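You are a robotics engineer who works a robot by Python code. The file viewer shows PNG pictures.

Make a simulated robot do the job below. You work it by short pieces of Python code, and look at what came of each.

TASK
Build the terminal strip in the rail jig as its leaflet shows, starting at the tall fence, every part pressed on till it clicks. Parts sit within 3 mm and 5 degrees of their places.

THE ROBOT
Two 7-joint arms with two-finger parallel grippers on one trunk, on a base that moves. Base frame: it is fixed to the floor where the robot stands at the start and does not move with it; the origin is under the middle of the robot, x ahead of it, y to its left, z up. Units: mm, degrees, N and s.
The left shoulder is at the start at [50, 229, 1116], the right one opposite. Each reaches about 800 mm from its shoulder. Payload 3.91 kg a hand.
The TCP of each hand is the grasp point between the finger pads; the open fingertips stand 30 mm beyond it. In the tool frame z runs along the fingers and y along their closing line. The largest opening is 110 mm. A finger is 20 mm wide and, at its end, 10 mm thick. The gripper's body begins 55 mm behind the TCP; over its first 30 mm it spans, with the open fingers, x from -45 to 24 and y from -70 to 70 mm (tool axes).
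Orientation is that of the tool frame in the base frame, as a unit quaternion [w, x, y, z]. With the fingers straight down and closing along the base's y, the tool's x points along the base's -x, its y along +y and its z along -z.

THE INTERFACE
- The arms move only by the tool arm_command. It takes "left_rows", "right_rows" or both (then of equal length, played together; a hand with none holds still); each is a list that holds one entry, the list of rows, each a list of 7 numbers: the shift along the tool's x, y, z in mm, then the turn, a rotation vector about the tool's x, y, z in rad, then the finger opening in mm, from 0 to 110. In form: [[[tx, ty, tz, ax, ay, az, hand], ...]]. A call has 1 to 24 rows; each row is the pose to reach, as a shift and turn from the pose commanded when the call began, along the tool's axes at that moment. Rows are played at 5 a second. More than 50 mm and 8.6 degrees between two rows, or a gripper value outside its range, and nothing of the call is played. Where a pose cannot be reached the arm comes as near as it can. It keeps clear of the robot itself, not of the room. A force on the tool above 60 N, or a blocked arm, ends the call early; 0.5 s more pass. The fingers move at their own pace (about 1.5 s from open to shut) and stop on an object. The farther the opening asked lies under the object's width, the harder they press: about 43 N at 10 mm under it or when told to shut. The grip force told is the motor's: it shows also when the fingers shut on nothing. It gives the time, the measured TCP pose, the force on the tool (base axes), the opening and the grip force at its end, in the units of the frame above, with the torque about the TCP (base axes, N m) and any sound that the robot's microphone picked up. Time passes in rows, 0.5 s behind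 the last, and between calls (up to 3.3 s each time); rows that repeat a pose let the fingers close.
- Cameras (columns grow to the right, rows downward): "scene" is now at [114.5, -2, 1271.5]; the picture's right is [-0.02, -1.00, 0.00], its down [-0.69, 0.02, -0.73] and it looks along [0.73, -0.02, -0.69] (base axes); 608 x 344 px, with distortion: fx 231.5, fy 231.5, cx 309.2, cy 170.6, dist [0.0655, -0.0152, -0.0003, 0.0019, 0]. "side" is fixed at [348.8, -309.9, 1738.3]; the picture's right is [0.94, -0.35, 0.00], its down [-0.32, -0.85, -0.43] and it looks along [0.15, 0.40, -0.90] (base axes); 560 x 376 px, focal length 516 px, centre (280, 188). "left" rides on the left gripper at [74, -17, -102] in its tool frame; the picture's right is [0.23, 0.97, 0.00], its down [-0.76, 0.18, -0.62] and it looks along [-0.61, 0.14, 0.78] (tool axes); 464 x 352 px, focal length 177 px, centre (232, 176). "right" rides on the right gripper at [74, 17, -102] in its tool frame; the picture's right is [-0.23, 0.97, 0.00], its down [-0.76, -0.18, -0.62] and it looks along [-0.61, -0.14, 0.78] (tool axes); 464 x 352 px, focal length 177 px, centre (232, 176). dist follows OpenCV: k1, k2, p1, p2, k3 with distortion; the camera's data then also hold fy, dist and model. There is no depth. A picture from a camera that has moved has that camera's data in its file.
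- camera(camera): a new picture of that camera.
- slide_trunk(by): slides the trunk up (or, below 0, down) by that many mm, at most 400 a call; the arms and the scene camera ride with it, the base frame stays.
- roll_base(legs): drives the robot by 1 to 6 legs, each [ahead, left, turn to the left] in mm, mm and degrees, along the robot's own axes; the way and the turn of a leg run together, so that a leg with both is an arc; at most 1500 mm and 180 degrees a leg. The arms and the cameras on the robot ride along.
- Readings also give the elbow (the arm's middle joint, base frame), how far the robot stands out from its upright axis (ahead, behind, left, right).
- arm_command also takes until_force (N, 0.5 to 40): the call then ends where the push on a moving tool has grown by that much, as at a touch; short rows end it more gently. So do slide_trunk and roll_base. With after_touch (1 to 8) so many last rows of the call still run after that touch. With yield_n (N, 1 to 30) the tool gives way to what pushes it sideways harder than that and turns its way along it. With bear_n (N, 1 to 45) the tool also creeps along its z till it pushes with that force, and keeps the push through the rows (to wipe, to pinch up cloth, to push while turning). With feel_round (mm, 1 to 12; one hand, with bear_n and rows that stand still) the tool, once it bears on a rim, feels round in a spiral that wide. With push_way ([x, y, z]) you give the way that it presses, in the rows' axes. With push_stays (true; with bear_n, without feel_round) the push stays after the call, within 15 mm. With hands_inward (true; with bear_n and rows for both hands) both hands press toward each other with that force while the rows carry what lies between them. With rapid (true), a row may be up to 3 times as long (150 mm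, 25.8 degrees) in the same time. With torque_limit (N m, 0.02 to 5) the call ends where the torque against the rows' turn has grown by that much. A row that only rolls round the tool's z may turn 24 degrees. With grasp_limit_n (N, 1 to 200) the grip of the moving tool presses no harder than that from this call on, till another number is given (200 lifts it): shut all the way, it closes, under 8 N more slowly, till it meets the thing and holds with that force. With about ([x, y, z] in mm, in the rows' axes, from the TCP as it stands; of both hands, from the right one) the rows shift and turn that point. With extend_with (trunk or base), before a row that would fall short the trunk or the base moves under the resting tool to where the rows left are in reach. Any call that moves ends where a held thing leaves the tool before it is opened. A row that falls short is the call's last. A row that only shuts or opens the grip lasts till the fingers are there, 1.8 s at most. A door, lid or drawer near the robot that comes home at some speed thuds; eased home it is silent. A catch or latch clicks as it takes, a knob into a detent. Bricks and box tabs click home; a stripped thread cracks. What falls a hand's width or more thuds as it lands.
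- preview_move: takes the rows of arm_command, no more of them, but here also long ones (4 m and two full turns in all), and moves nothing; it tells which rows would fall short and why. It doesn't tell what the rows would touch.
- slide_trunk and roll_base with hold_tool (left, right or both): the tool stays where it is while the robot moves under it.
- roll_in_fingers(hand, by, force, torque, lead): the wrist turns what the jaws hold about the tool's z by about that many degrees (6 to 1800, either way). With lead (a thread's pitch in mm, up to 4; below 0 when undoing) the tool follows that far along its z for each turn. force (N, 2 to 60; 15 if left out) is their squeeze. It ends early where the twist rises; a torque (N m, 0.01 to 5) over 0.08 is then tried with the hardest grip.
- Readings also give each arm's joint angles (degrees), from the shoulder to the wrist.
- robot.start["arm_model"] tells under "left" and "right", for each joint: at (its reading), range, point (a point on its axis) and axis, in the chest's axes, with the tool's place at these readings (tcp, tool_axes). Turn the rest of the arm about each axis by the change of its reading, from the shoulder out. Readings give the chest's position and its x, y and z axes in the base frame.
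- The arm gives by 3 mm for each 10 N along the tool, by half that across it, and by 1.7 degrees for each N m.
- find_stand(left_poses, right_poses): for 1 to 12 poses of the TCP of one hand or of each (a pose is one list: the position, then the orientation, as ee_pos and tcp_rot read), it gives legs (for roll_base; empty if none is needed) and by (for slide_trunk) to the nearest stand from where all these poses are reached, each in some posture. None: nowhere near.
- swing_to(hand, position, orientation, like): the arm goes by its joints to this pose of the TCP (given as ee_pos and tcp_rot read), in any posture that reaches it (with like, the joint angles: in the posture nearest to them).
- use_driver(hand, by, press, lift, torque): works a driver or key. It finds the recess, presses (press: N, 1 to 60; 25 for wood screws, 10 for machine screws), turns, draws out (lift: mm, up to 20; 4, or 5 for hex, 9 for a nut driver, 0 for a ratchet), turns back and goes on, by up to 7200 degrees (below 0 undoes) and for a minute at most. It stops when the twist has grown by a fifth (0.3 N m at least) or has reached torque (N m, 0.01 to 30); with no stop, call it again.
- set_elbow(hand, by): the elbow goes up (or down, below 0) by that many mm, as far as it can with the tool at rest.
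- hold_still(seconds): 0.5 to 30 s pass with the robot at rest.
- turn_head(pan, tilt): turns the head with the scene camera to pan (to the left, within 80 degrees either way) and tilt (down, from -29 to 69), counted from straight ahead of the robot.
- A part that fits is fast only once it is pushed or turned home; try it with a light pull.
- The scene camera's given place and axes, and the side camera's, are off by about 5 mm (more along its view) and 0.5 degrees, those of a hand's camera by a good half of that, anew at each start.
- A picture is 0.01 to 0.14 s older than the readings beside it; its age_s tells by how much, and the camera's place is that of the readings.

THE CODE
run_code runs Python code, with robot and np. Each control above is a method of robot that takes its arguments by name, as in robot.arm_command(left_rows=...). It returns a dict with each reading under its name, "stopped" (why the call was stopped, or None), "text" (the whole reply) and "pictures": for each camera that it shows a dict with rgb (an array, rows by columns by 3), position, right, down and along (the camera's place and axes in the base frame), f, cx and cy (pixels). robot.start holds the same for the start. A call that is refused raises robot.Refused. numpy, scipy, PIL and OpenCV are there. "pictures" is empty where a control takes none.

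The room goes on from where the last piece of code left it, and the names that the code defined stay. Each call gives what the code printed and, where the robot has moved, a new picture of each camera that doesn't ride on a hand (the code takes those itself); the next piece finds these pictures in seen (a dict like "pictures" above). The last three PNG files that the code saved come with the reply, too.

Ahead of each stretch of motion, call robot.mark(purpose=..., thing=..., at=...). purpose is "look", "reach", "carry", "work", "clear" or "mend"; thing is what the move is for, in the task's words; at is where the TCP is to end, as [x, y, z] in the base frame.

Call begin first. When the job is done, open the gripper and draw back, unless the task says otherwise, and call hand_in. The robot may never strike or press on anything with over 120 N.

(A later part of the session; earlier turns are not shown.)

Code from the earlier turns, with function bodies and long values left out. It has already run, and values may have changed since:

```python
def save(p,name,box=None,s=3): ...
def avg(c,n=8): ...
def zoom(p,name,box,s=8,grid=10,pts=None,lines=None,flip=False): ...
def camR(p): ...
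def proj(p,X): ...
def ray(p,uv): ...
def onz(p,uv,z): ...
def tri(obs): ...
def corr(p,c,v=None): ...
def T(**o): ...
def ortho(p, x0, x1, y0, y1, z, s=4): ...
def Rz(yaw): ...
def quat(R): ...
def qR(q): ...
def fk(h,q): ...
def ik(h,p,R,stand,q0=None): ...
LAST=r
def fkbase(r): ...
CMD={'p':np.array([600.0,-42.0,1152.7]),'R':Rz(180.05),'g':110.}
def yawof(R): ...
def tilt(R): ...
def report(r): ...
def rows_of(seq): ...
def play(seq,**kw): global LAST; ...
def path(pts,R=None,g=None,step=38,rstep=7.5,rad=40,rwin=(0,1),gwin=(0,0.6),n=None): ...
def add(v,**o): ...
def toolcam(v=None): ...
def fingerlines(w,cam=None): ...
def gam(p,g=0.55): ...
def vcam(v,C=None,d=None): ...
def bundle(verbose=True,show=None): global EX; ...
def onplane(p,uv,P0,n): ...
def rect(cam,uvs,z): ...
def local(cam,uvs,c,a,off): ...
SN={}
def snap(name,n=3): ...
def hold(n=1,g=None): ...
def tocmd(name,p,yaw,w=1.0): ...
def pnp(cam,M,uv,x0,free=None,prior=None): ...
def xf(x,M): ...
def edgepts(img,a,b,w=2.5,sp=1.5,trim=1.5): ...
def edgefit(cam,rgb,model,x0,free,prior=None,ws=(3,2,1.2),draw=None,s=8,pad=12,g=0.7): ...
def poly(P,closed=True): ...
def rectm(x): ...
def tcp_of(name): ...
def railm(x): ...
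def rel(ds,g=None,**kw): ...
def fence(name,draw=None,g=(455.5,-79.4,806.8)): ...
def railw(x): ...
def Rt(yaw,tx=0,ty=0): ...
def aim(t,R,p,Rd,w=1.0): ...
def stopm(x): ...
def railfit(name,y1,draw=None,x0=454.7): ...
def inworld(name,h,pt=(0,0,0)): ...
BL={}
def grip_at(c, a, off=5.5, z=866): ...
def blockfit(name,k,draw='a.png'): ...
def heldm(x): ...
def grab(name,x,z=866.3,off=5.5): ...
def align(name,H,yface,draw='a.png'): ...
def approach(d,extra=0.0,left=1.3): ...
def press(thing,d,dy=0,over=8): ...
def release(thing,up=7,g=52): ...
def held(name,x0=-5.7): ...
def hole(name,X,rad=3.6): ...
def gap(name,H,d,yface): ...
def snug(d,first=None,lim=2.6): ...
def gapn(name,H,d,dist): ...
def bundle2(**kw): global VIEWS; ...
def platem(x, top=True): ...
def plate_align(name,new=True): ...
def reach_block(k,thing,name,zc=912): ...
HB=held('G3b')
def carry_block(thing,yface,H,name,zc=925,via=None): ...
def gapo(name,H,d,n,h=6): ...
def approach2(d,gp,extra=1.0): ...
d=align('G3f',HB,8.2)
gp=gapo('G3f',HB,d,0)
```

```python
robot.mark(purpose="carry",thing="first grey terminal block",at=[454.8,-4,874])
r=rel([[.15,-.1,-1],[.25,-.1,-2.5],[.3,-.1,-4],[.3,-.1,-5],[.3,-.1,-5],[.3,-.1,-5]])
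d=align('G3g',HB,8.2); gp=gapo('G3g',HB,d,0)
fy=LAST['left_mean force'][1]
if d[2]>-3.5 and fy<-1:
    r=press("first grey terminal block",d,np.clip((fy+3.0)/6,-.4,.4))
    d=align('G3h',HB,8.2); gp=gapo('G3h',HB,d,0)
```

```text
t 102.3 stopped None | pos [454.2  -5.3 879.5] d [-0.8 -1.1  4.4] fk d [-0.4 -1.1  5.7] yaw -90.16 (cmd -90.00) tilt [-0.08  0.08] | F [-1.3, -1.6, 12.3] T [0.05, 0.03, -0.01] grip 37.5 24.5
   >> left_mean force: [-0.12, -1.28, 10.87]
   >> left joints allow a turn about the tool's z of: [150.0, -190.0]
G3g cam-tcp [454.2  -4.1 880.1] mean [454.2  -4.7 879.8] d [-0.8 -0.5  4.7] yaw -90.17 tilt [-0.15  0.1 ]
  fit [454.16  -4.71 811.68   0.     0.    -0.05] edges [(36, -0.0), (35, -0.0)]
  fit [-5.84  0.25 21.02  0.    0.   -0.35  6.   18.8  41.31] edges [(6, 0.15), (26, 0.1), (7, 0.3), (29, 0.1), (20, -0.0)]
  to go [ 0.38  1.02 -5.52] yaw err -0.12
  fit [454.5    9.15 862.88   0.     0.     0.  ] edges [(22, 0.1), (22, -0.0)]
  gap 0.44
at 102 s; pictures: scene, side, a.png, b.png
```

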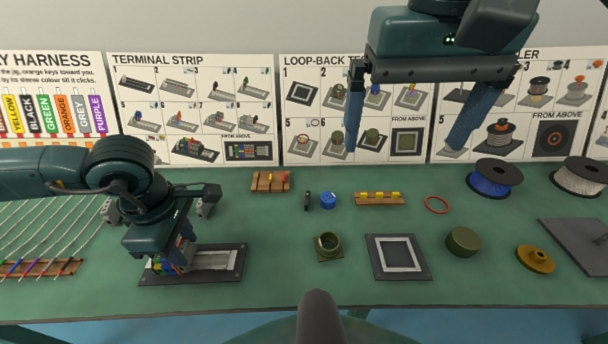

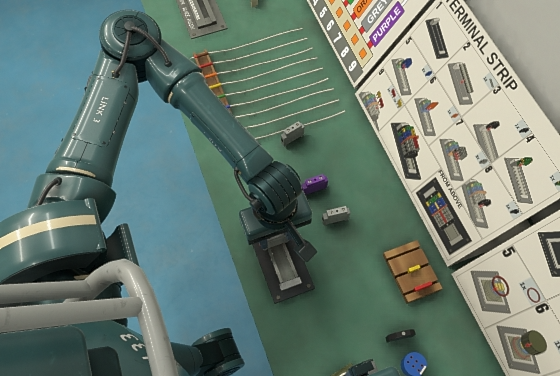

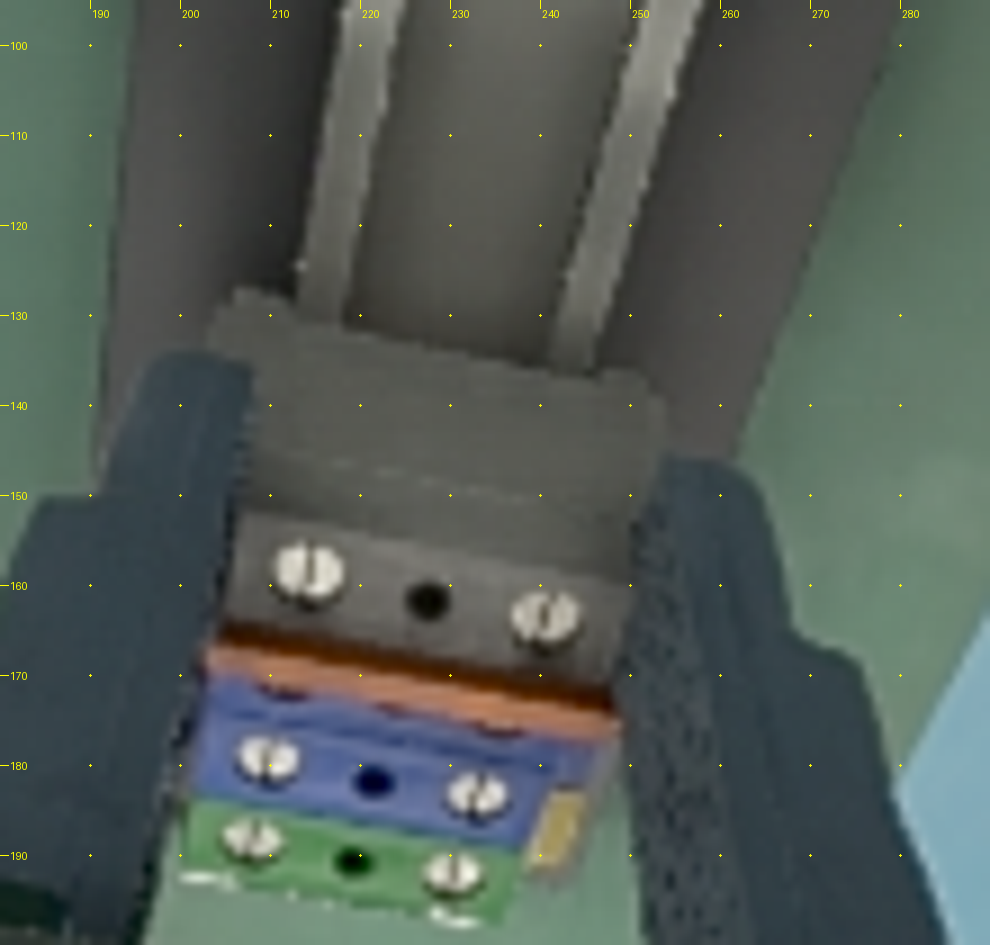

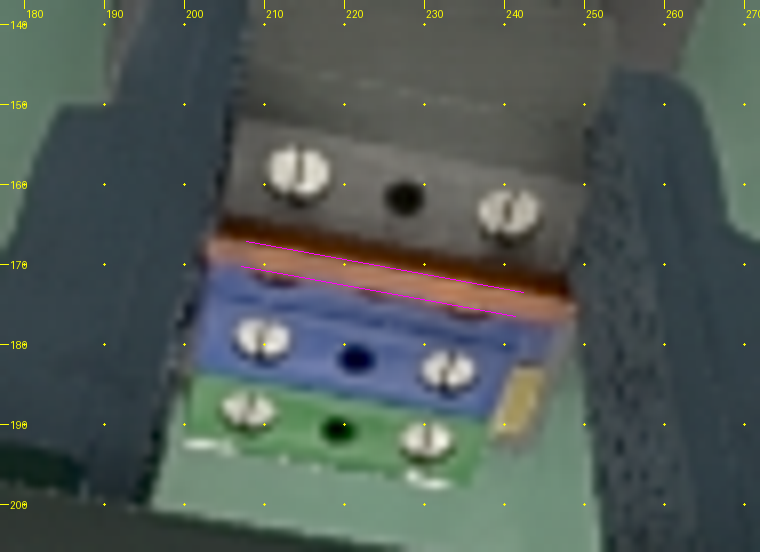

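```python
robot.mark(purpose="mend",thing="first grey terminal block",at=[454.8,-5.5,875])
r=rel([[0,-.4,2.5],[.1,-1.3,4.3],[.2,-1.9,4.3],[.2,-1.9,3],[.2,-1.9,1.5],[.2,-1.9,0],[.2,-1.9,0],[.2,-1.9,0]])
d=align('G3h',HB,8.2); gp=gapo('G3h',HB,d,0)
```

```text
t 104.0 stopped None | pos [454.6  -5.6 874.8] d [-0.6  0.5 -0.3] fk d [-1.3  0.6  1. ] yaw -90.16 (cmd -90.00) tilt [-0.08  0.08] | F [0.1, -0.6, 1.8] T [0.0, 0.02, 0.05] grip 37.5 24.9
   >> left_mean force: [0.35, 0.29, 1.38]
   >> left joints allow a turn about the tool's z of: [150.0, -190.0]
G3h cam-tcp [454.   -4.3 875.4] mean [454.3  -4.9 875.1] d [-0.9  1.1 -0. ] yaw -90.08 tilt [-0.04  0.05]
  fit [454.2   -4.94 811.22   0.     0.    -0.12] edges [(37, -0.0), (35, -0.0)]
  fit [-5.78  0.25 21.02  0.    0.   -0.19  6.   18.8  41.02] edges [(6, 0.15), (27, 0.21), (7, 0.4), (29, 0.2), (20, -0.05)]
  to go [ 0.19  1.29 -1.27] yaw err 0.04
  fit [454.5    9.63 862.42   0.     0.     0.  ] edges [(22, -0.0), (22, -0.0)]
  gap 1.18
at 104 s; pictures: scene, side, a.png, b.png
```

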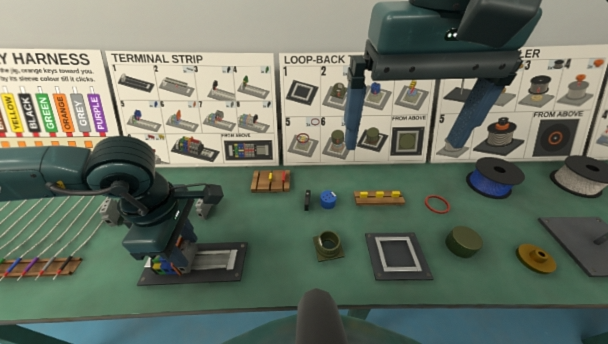

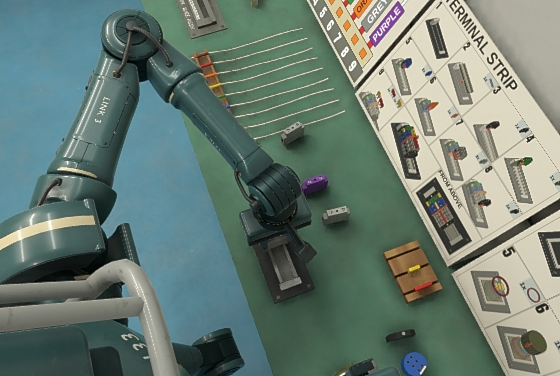

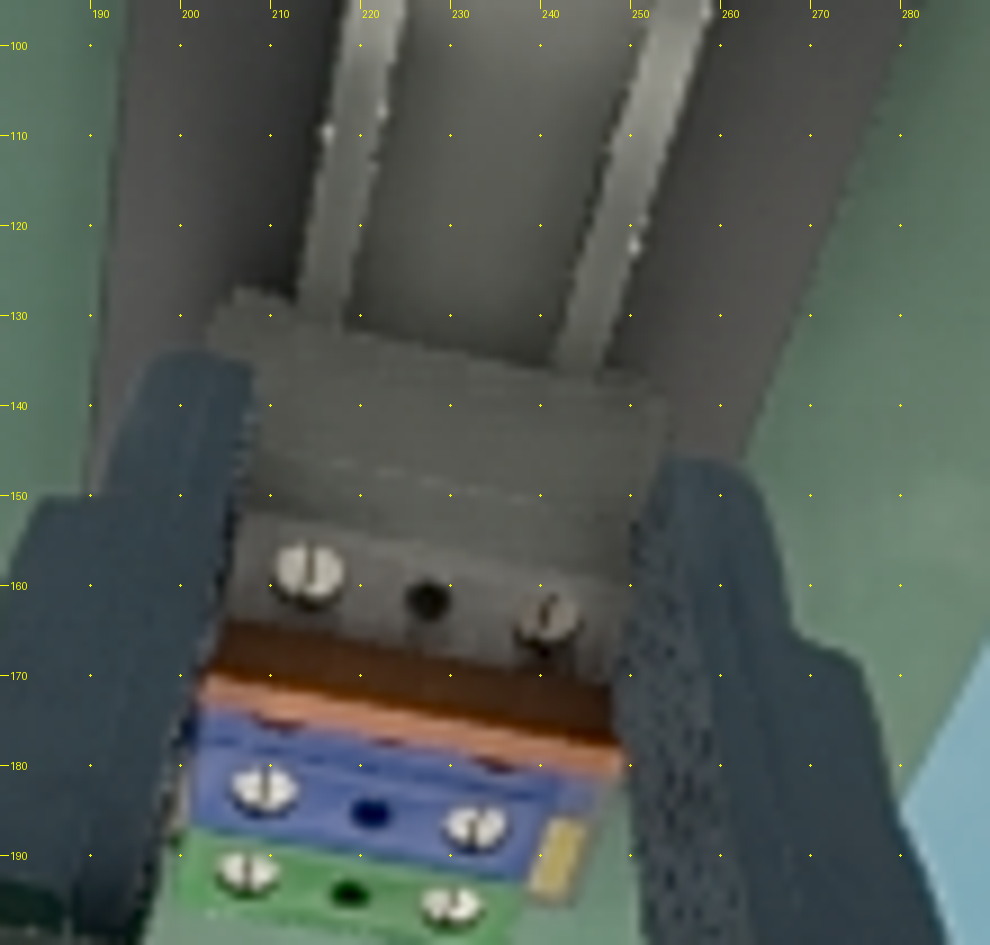

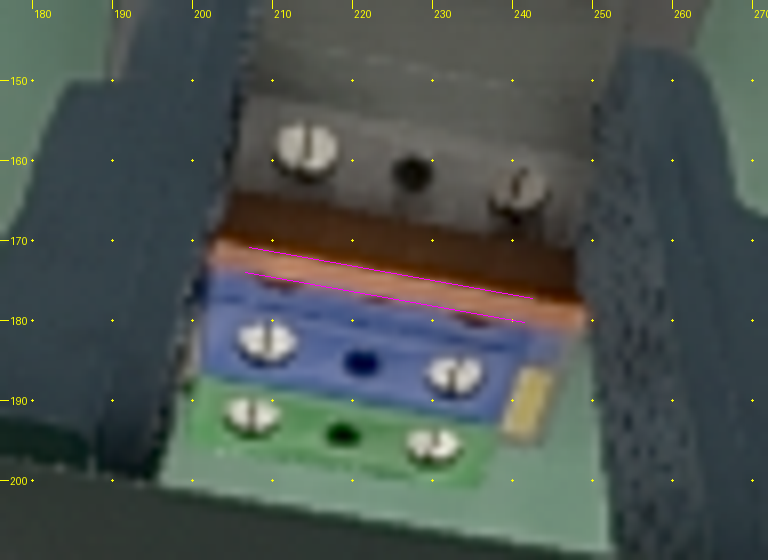

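```python
def snug(d,first=None,lim=3.2,dz=0):
    tot=0
    while LAST['left_mean force'][1]>-1.0 and tot<lim:
        s=first if (first and tot==0) else 0.6
        rel([[0,s*.7,dz],[0,s,dz],[0,s,dz],[0,s,dz]]); tot+=s
    return tot
robot.mark(purpose="carry",thing="first grey terminal block",at=[454.8,-4,874])
snug(d,1.8)
d=align('G3i',HB,8.2); gp=gapo('G3i',HB,d,0)
fy=LAST['left_mean force'][1]
if d[2]>-3.5 and fy<-1:
    r=press("first grey terminal block",d,np.clip((fy+3.5)/6,-.4,.4))
    d=align('G3j',HB,8.2); gp=gapo('G3j',HB,d,0)
```

```text
t 104.9 stopped None | pos [453.8  -6.2 876. ] d [-1.4 -1.9  0.9] fk d [-1.9 -0.5  0.6] yaw -90.32 (cmd -90.00) tilt [-0.08 -0.08] | F [-1.0, -2.6, 2.5] T [-0.09, 0.02, -0.01] grip 37.5 24.7
   >> left_mean force: [0.06, -1.31, 1.98]
   >> left joints allow a turn about the tool's z of: [150.0, -190.0]
G3i cam-tcp [454.1  -4.2 875.6] mean [453.9  -5.2 875.8] d [-1.3 -0.9  0.7] yaw -90.21 tilt [-0.08 -0.07]
  fit [453.99  -5.18 811.83   0.     0.    -0.16] edges [(36, 0.01), (35, -0.0)]
  fit [-5.83  0.25 21.02  0.    0.   -0.17  6.   18.8  41.12] edges [(6, 0.55), (26, 0.21), (7, 0.4), (29, 0.19), (20, -0.01)]
  to go [ 0.38  1.63 -1.32] yaw err -0.05
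  fit [454.5    8.61 863.03   0.     0.     0.  ] edges [(23, -0.0), (22, -0.05)]
  gap 0.47
t 106.6 stopped None | pos [453.3  -5.2 874.4] d [-1.7 -1.3  8.6] fk d [-1.3 -0.1  8.3] yaw -90.00 (cmd -90.00) tilt [0.24 0.08] | F [0.5, 1.0, 22.5] T [0.01, 0.09, 0.04] grip 37.5 24.6
   >> left_mean force: [-1.04, -0.95, 22.27]
   >> left joints allow a turn about the tool's z of: [150.0, -190.0]
   >> heard: snap
G3j cam-tcp [454.4  -3.7 874.2] mean [453.9  -4.4 874.3] d [-1.2 -0.5  8.5] yaw -90.05 tilt [0.26 0.06]
  fit [453.97  -4.45 811.27   0.     0.     0.08] edges [(37, -0.0), (36, -0.0)]
  fit [-5.95  0.25 21.02  0.    0.   -0.07  6.   18.8  41.41] edges [(6, 0.5), (25, 0.39), (7, 0.3), (29, 0.22), (19, 0.01)]
  to go [ 0.07  0.79 -0.4 ] yaw err -0.13
  fit [454.5    9.86 862.47   0.     0.     0.  ] edges [(23, 0.01), (22, -0.04)]
  gap 0.91
at 107 s; pictures: scene, side, a.png, b.png
```

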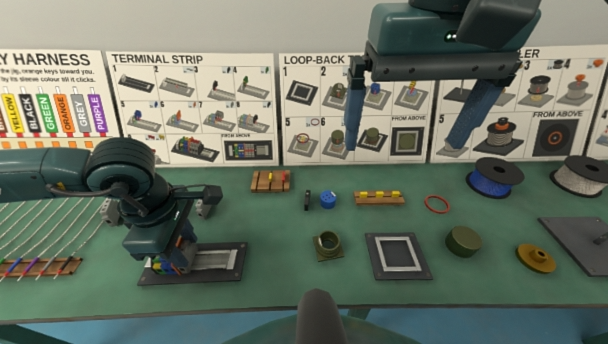

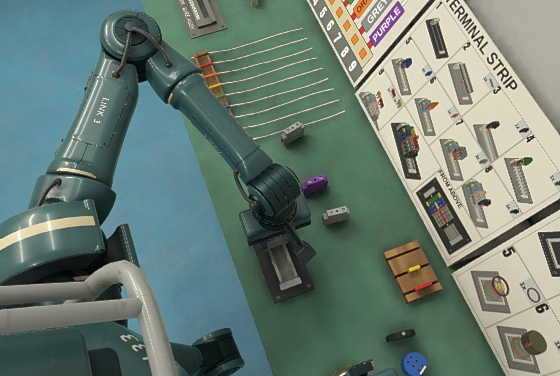

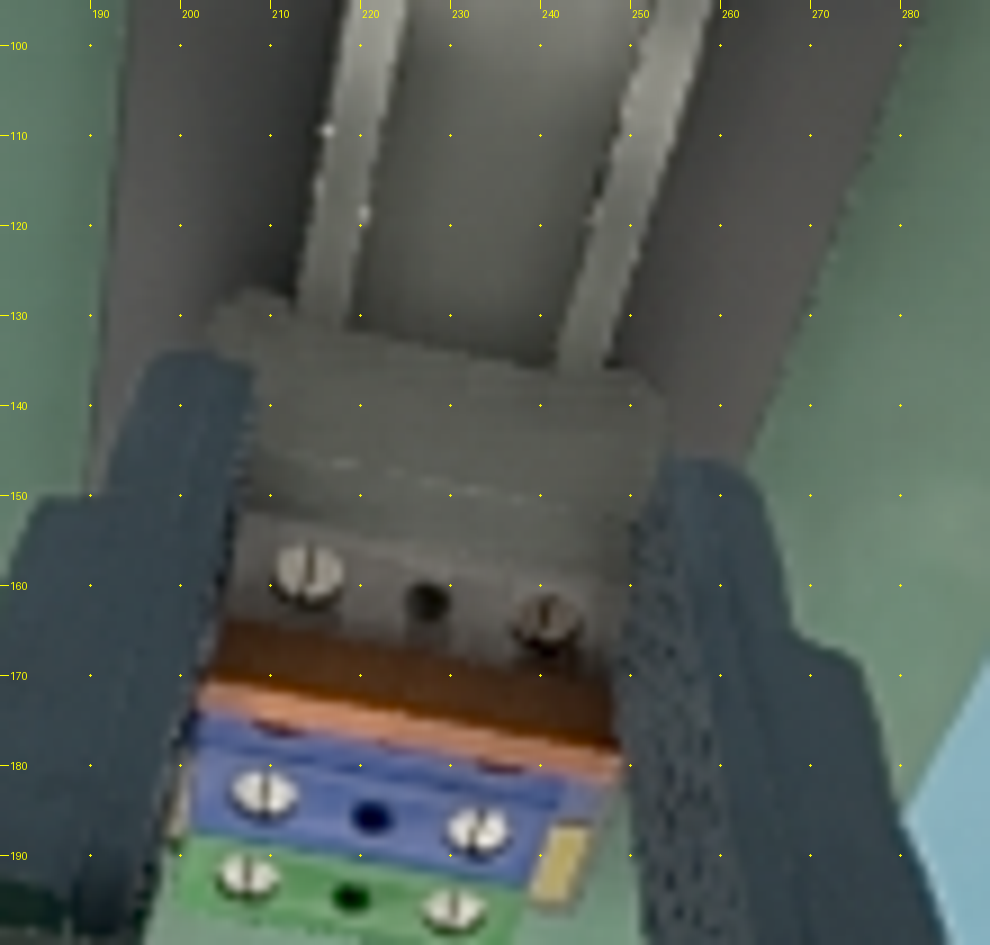

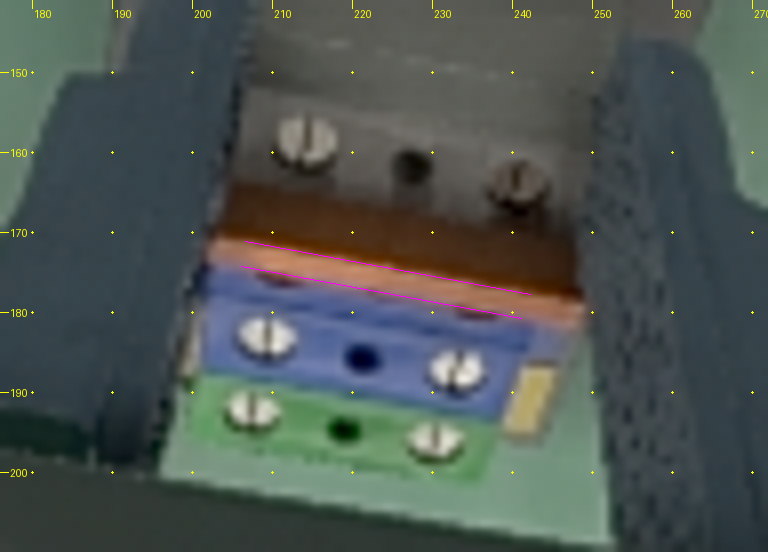

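```python
def holes(name,ys,z=None):
    z=z or railfit(name,SN[name]['tcp'][1]-18)[2]+41.0
    H=np.array([onz(vcam(name),hole(name,[454.3,y,z],3.2),z) for y in ys]); print(H.round(2),'steps',np.diff(H[:,1]).round(2)); return H
holes('G3j',[41.5,29.4,1.7])
r=release("first grey terminal block",up=7.7)
x=reach_block('g2',"second grey terminal block",'G2a')
assert np.linalg.norm(x[:2]-BL['g2'][0])<2.5 and abs(x[5]-BL['g2'][1])<2
r=grab('G2a',x,off=6.2)
HB=held('G2b')
```

```text
fit [453.97  -4.45 811.27   0.     0.     0.08] edges [(37, -0.0), (36, -0.0)]
[[453.66  42.34 852.27]
 [453.68  30.25 852.27]
 [453.54   2.54 852.27]] steps [-12.09 -27.72]
t 107.5 stopped None | pos [453.6  -4.4 872.2] d [-1.7  0.  -1.3] fk d [-0.7  0.5 -1. ] yaw -90.00 (cmd -90.00) tilt [0. 0.] | F [-0.4, 0.9, 3.0] T [0.02, 0.1, -0.03] grip 52.5 0.3
   >> left joints allow a turn about the tool's z of: [150.0, -190.0]
t 109.4 stopped None | pos [581.9   4.  886.8] d [-0.4  0.5 -1.2] fk d [-0.1  0.4 -1.8] yaw -96.32 (cmd -96.20) tilt [-0.17 -0.15] | F [0.0, 0.0, 1.2] T [0.01, 0.02, 0.04] grip 52.5 0.0
   >> left joints allow a turn about the tool's z of: [120.0, -220.0]
G2a cam-tcp [582.6   5.9 887.2] mean [582.2   4.9 887. ] d [-0.   1.5 -1. ] yaw -96.27 tilt [-0.23 -0.12]
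  fit [582.43   9.96 844.3    0.     0.    -6.53  37.6   12.  ] edges [(25, -0.1), (6, 0.09), (26, -0.1), (6, 0.1)]
t 111.8 stopped None | pos [582.2   3.  867.8] d [0.5 0.7 0.5] fk d [-0.  -0.2 -0.9] yaw -96.65 (cmd -96.47) tilt [ 0.15 -0.17] | F [0.7, 0.6, 0.0] T [-0.01, 0.0, -0.01] grip 37.6 8.7
   >> left_mean force: [-0.02, -0.15, 0.02]
   >> left joints allow a turn about the tool's z of: [120.0, -220.0]
G2b cam-tcp [580.7   2.2 866.3] mean [581.5   2.6 867. ] d [-0.3  0.3 -0.2] yaw -96.59 tilt [ 0.16 -0.12]
  fit [-7.12  0.25 22.75  0.    0.    0.1   6.   18.8  41.58] edges [(6, 0.1), (27, 0.09), (6, 0.2), (28, 0.06), (19, 0.01)]
at 112 s; pictures: scene, side, c.png, a.png, b.png
```

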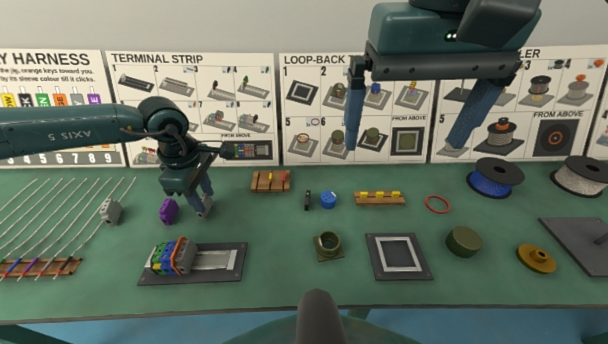

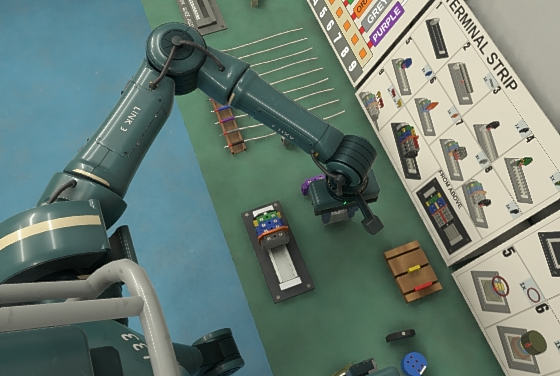

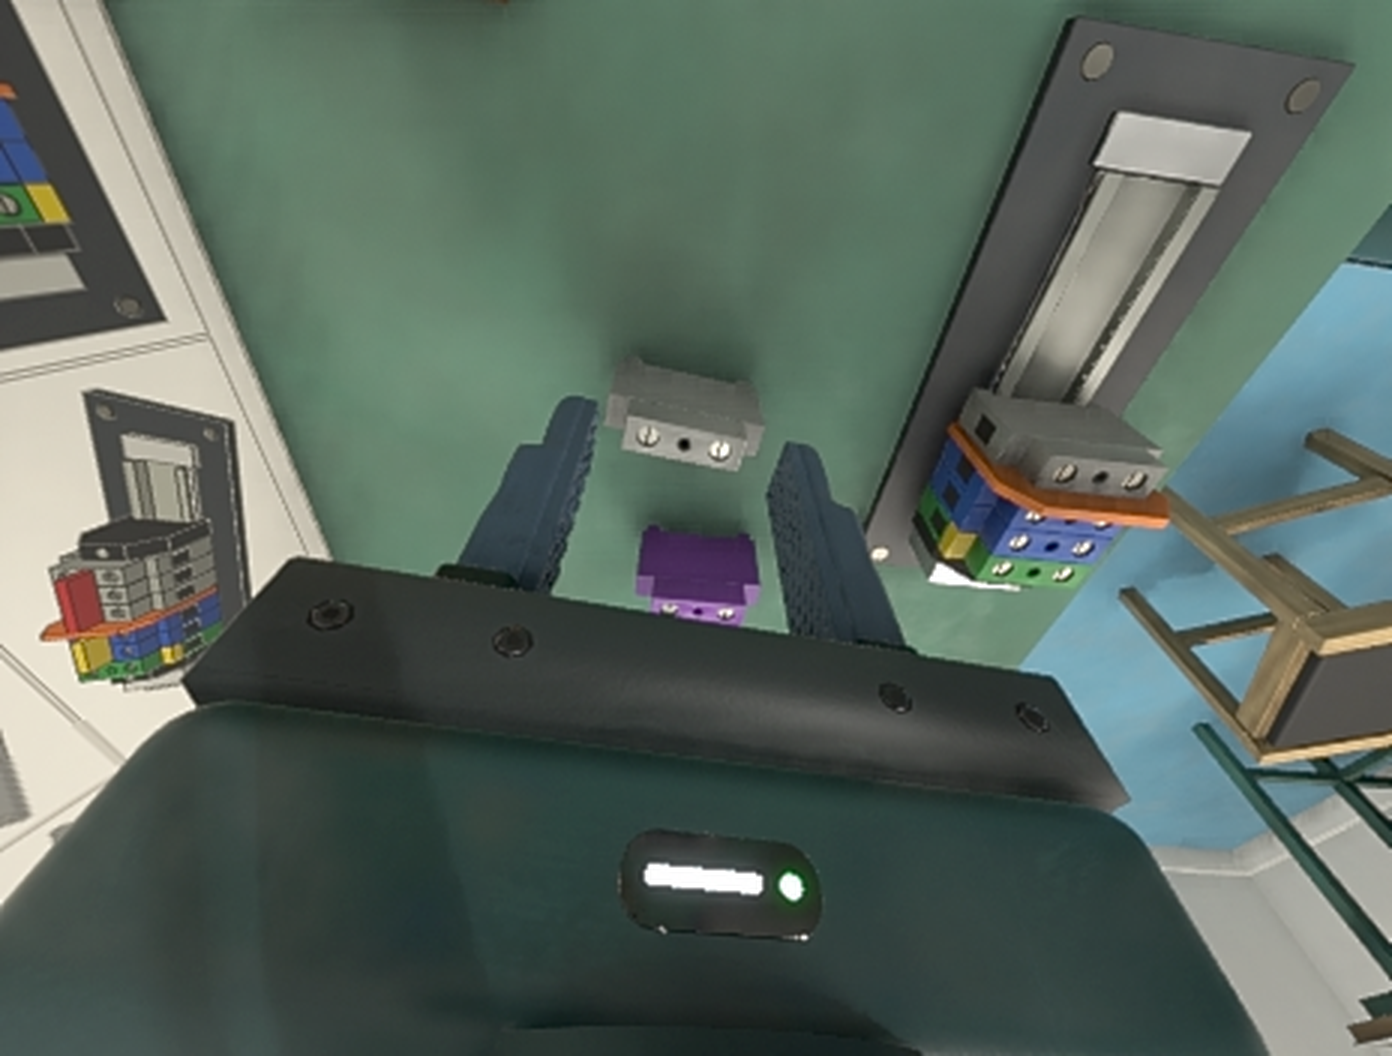

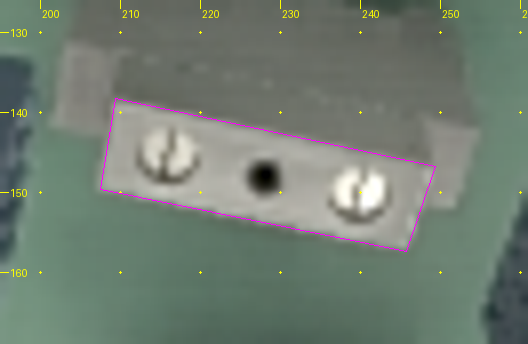

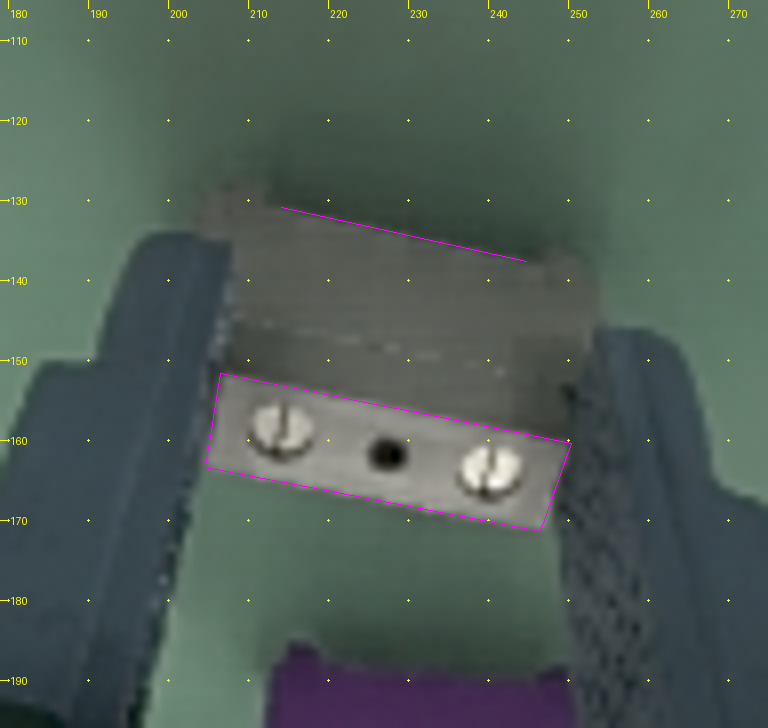

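```python
d=carry_block("second grey terminal block",-4.1,HB,'G2c',zc=900,via=[np.array([525,-30,900.])])
gp=gapo('G2c',HB,d,1)
```

```text
t 114.2 stopped None | pos [455.6 -22.5 885.1] d [-0.1 -0.8 -0.2] fk d [ 0.2  1.5 -0.2] yaw -90.00 (cmd -90.00) tilt [0.24 0.08] | F [-0.1, 0.3, 0.0] T [0.0, -0.04, 0.04] grip 37.3 24.4
   >> left joints allow a turn about the tool's z of: [150.0, -190.0]
G2c cam-tcp [456.5 -20.9 885.2] mean [456.1 -21.7 885.1] d [ 0.4  0.  -0.2] yaw -89.94 tilt [0.17 0.08]
  fit [454.51 -21.7  811.31   0.     0.     0.36] edges [(20, -0.04), (19, -0.0)]
  fit [-7.19  0.25 22.75  0.    0.    0.17  6.   18.8  41.77] edges [(6, 0.15), (27, 0.0), (6, 0.1), (28, -0.01), (19, 0.0)]
  to go [-1.49  4.41 -9.49] yaw err -0.31
  fit [454.5    9.13 862.51   0.     0.     0.  ] edges [(20, 0.1), (20, -0.15)]
  gap 4.01
at 114 s; pictures: scene, side, a.png, b.png
```

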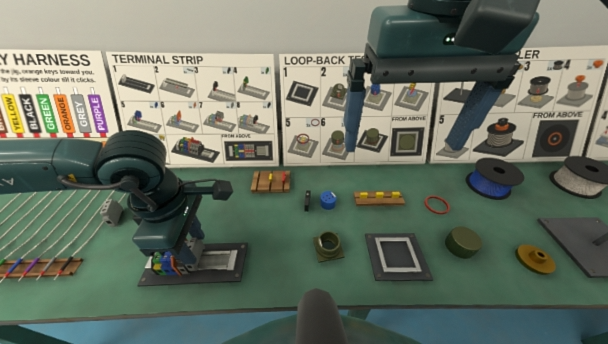

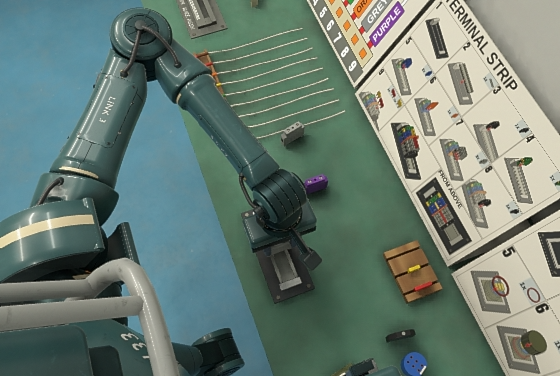

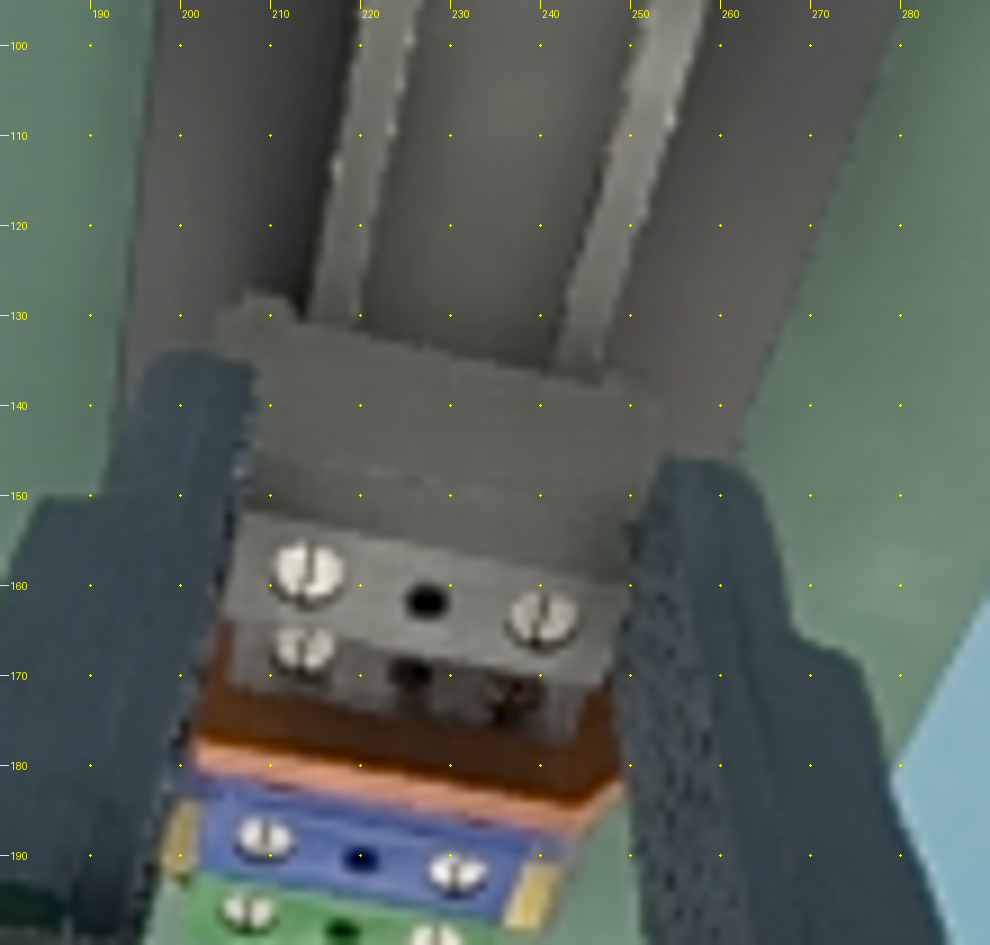

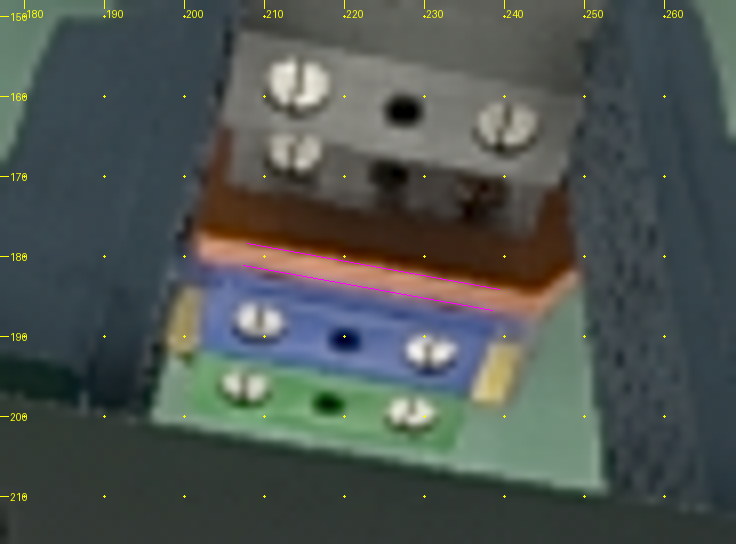

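```python
def approach3(d,gp,extra=0.4,kx=.75):
    x_=kx*d[0]; y_=gp+extra; y1=max(gp-2.2,0); z_=d[2]+1.6
    return rel([[x_*.7,y1*.5,-1],[x_,y1,-2.5],[x_,y1,z_*.6],[x_,y1,z_*.9],[x_,y1,z_],[x_,(y1+y_)/2,z_],[x_,y_,z_],[x_,y_,z_],[x_,y_,z_]])
def finish_block(nm,thing,yface,n,d,gp):
    r=approach3(d,gp)
    d=align(nm+'d',HB,yface); gp=gapo(nm+'d',HB,d,n)
    if d[2]<-3.6 or LAST['left_mean force'][2]>5: print('NOT DOWN'); return
    if LAST['left_mean force'][1]>-1:
        snug(d,max(gp,0)+0.6); d=align(nm+'e',HB,yface); gp=gapo(nm+'e',HB,d,n)
    fy=LAST['left_mean force'][1]
    if fy<-1 and gp<1.3:
        r=press(thing,d,np.clip((fy+3.5)/6,-.4,.4),over=7.5)
        d=align(nm+'f',HB,yface); gp=gapo(nm+'f',HB,d,n)
finish_block('G2',"second grey terminal block",-4.1,1,d,gp)
```

```text
t 116.1 stopped None | pos [453.6 -18.4 876.2] d [-1.  -1.1 -1.3] fk d [-0.2  0.7 -0.4] yaw -90.00 (cmd -90.00) tilt [ 0.08 -0.08] | F [-0.8, -1.1, 0.7] T [-0.05, 0.0, 0.0] grip 37.3 24.4
   >> left_mean force: [0.01, -1.53, -0.18]
   >> left joints allow a turn about the tool's z of: [150.0, -190.0]
G2d cam-tcp [454.7 -17.7 876.8] mean [454.2 -18.1 876.5] d [-0.4 -0.8 -1. ] yaw -89.99 tilt [ 0.06 -0.08]
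  fit [454.09 -18.07 810.78   0.     0.     0.03] edges [(24, 0.0), (23, 0.0)]
  fit [-7.22  0.25 22.75  0.    0.   -0.05  6.   18.8  41.77] edges [(6, 0.25), (7, -0.27), (6, 0.15), (28, -0.06), (18, 0.0)]
  to go [ 0.09  0.91 -1.36] yaw err -0.02
  fit [454.5    9.13 861.98   0.     0.     0.  ] edges [(21, 0.2), (21, -0.2)]
  gap 0.48
t 117.8 stopped None | pos [453.7 -17.7 876.2] d [-0.5 -0.7  7.6] fk d [-1.  -1.9  7.3] yaw -90.00 (cmd -90.00) tilt [ 0.32 -0.16] | F [-0.3, -3.0, 15.6] T [-0.03, 0.07, -0.03] grip 37.3 24.6
   >> left_mean force: [-0.84, -2.91, 16.85]
   >> left joints allow a turn about the tool's z of: [150.0, -190.0]
   >> heard: snap
G2f cam-tcp [454.6 -17.1 875.2] mean [454.1 -17.4 875.7] d [-0.1 -0.4  7.1] yaw -89.98 tilt [ 0.34 -0.11]
  fit [454.23 -17.41 811.51   0.     0.     0.07] edges [(25, -0.0), (24, 0.02)]
  fit [-6.94  0.25 22.75  0.    0.   -0.83  6.   18.8  41.17] edges [(6, 0.22), (26, 0.66), (6, 0.12), (28, 0.23), (18, 0.01)]
  to go [-0.03  0.29  0.17] yaw err -0.05
  fit [454.5    9.81 862.71   0.     0.     0.  ] edges [(21, 0.1), (21, -0.2)]
  gap 0.53
at 118 s; pictures: scene, side, a.png, b.png
```

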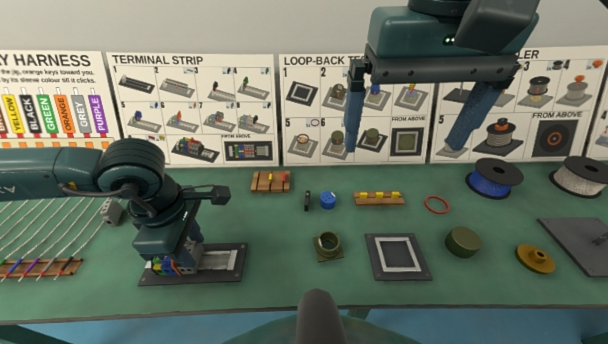

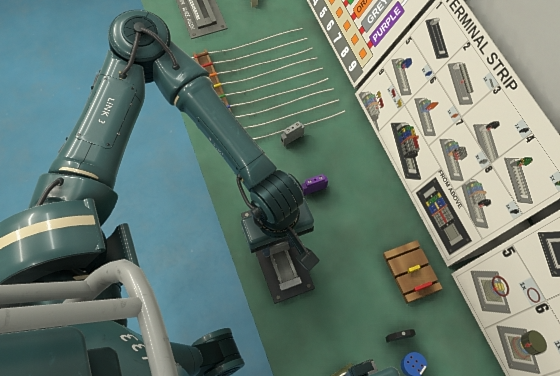

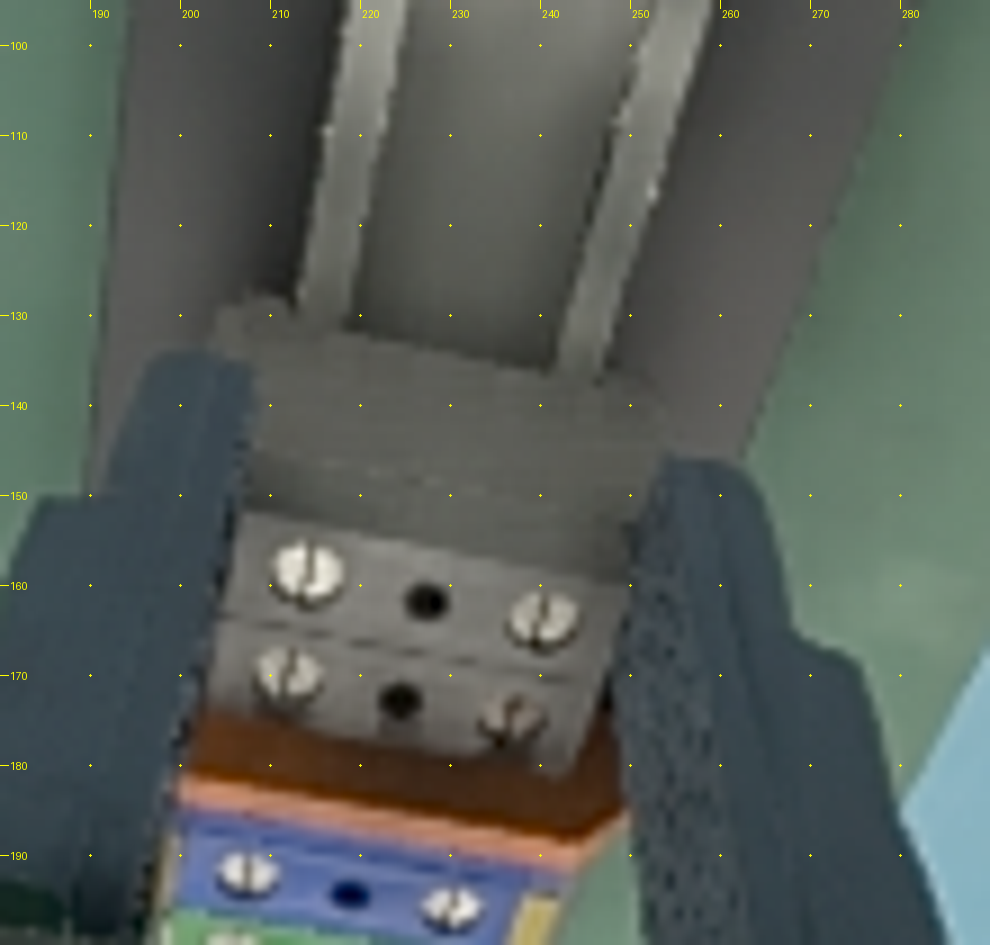

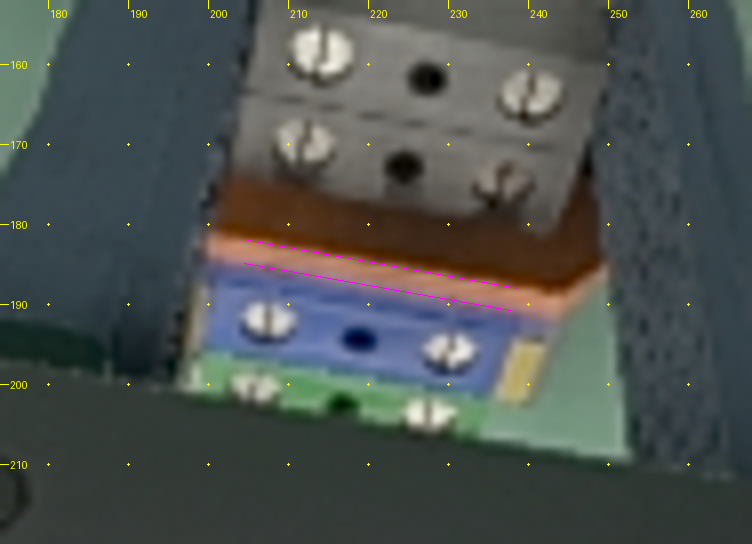

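```python
holes('G2f',[29.4,1.9,-10.3])
r=release("second grey terminal block",up=6.6)
x=reach_block('g1',"third grey terminal block",'G1a')
assert np.linalg.norm(x[:2]-BL['g1'][0])<2.5 and abs(x[5]-BL['g1'][1])<2
r=grab('G1a',x,off=6.2)
HB=held('G1b')
```

```text
fit [454.23 -17.41 811.51   0.     0.     0.07] edges [(25, -0.0), (24, 0.02)]
[[453.94  29.94 852.51]
 [453.96   2.57 852.51]
 [453.91 -10.03 852.51]] steps [-27.37 -12.6 ]
t 118.7 stopped None | pos [454.3 -16.9 874.4] d [-0.2  0.6 -0.8] fk d [-0.7  1.1 -0.4] yaw -89.92 (cmd -90.00) tilt [-0.16 -0.16] | F [-1.0, 0.7, -0.3] T [0.02, 0.01, -0.01] grip 52.4 0.0
   >> left joints allow a turn about the tool's z of: [150.0, -190.0]
t 121.5 stopped None | pos [571.7 204.3 887.7] d [-1.1 -0.3 -0.3] fk d [-1.3  0.3 -0.3] yaw -76.19 (cmd -76.00) tilt [ 0.02 -0.16] | F [-0.5, 0.6, 0.0] T [-0.01, -0.04, 0.03] grip 52.4 0.1
   >> left joints allow a turn about the tool's z of: [110.0, -230.0]
G1a cam-tcp [570.9 205.8 888.2] mean [571.3 205.1 887.9] d [-1.6  0.5 -0.1] yaw -76.16 tilt [ 0.02 -0.14]
  fit [570.84 210.86 844.3    0.     0.    13.34  37.6   12.  ] edges [(24, -0.1), (6, 0.2), (26, -0.05), (6, 0.1)]
t 123.5 stopped None | pos [572.7 203.  865.3] d [-1.1 -1.3 -1.1] fk d [-0.8 -0.2 -0.6] yaw -76.60 (cmd -76.51) tilt [ 0.02 -0.16] | F [-0.6, -0.1, 0.6] T [-0.04, 0.07, 0.02] grip 37.8 6.9
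   >> left_mean force: [-0.07, -0.2, 0.34]
   >> left joints allow a turn about the tool's z of: [110.0, -230.0]
G1b cam-tcp [573.1 204.4 863.9] mean [572.9 203.7 864.6] d [-1.  -0.7 -1.8] yaw -76.58 tilt [ 0.01 -0.12]
  fit [-6.23  0.25 20.31  0.    0.   -0.39  6.   18.8  41.46] edges [(6, 0.15), (27, 0.19), (7, 0.1), (29, 0.2), (20, -0.0)]
at 124 s; pictures: scene, side, c.png, a.png, b.png
```

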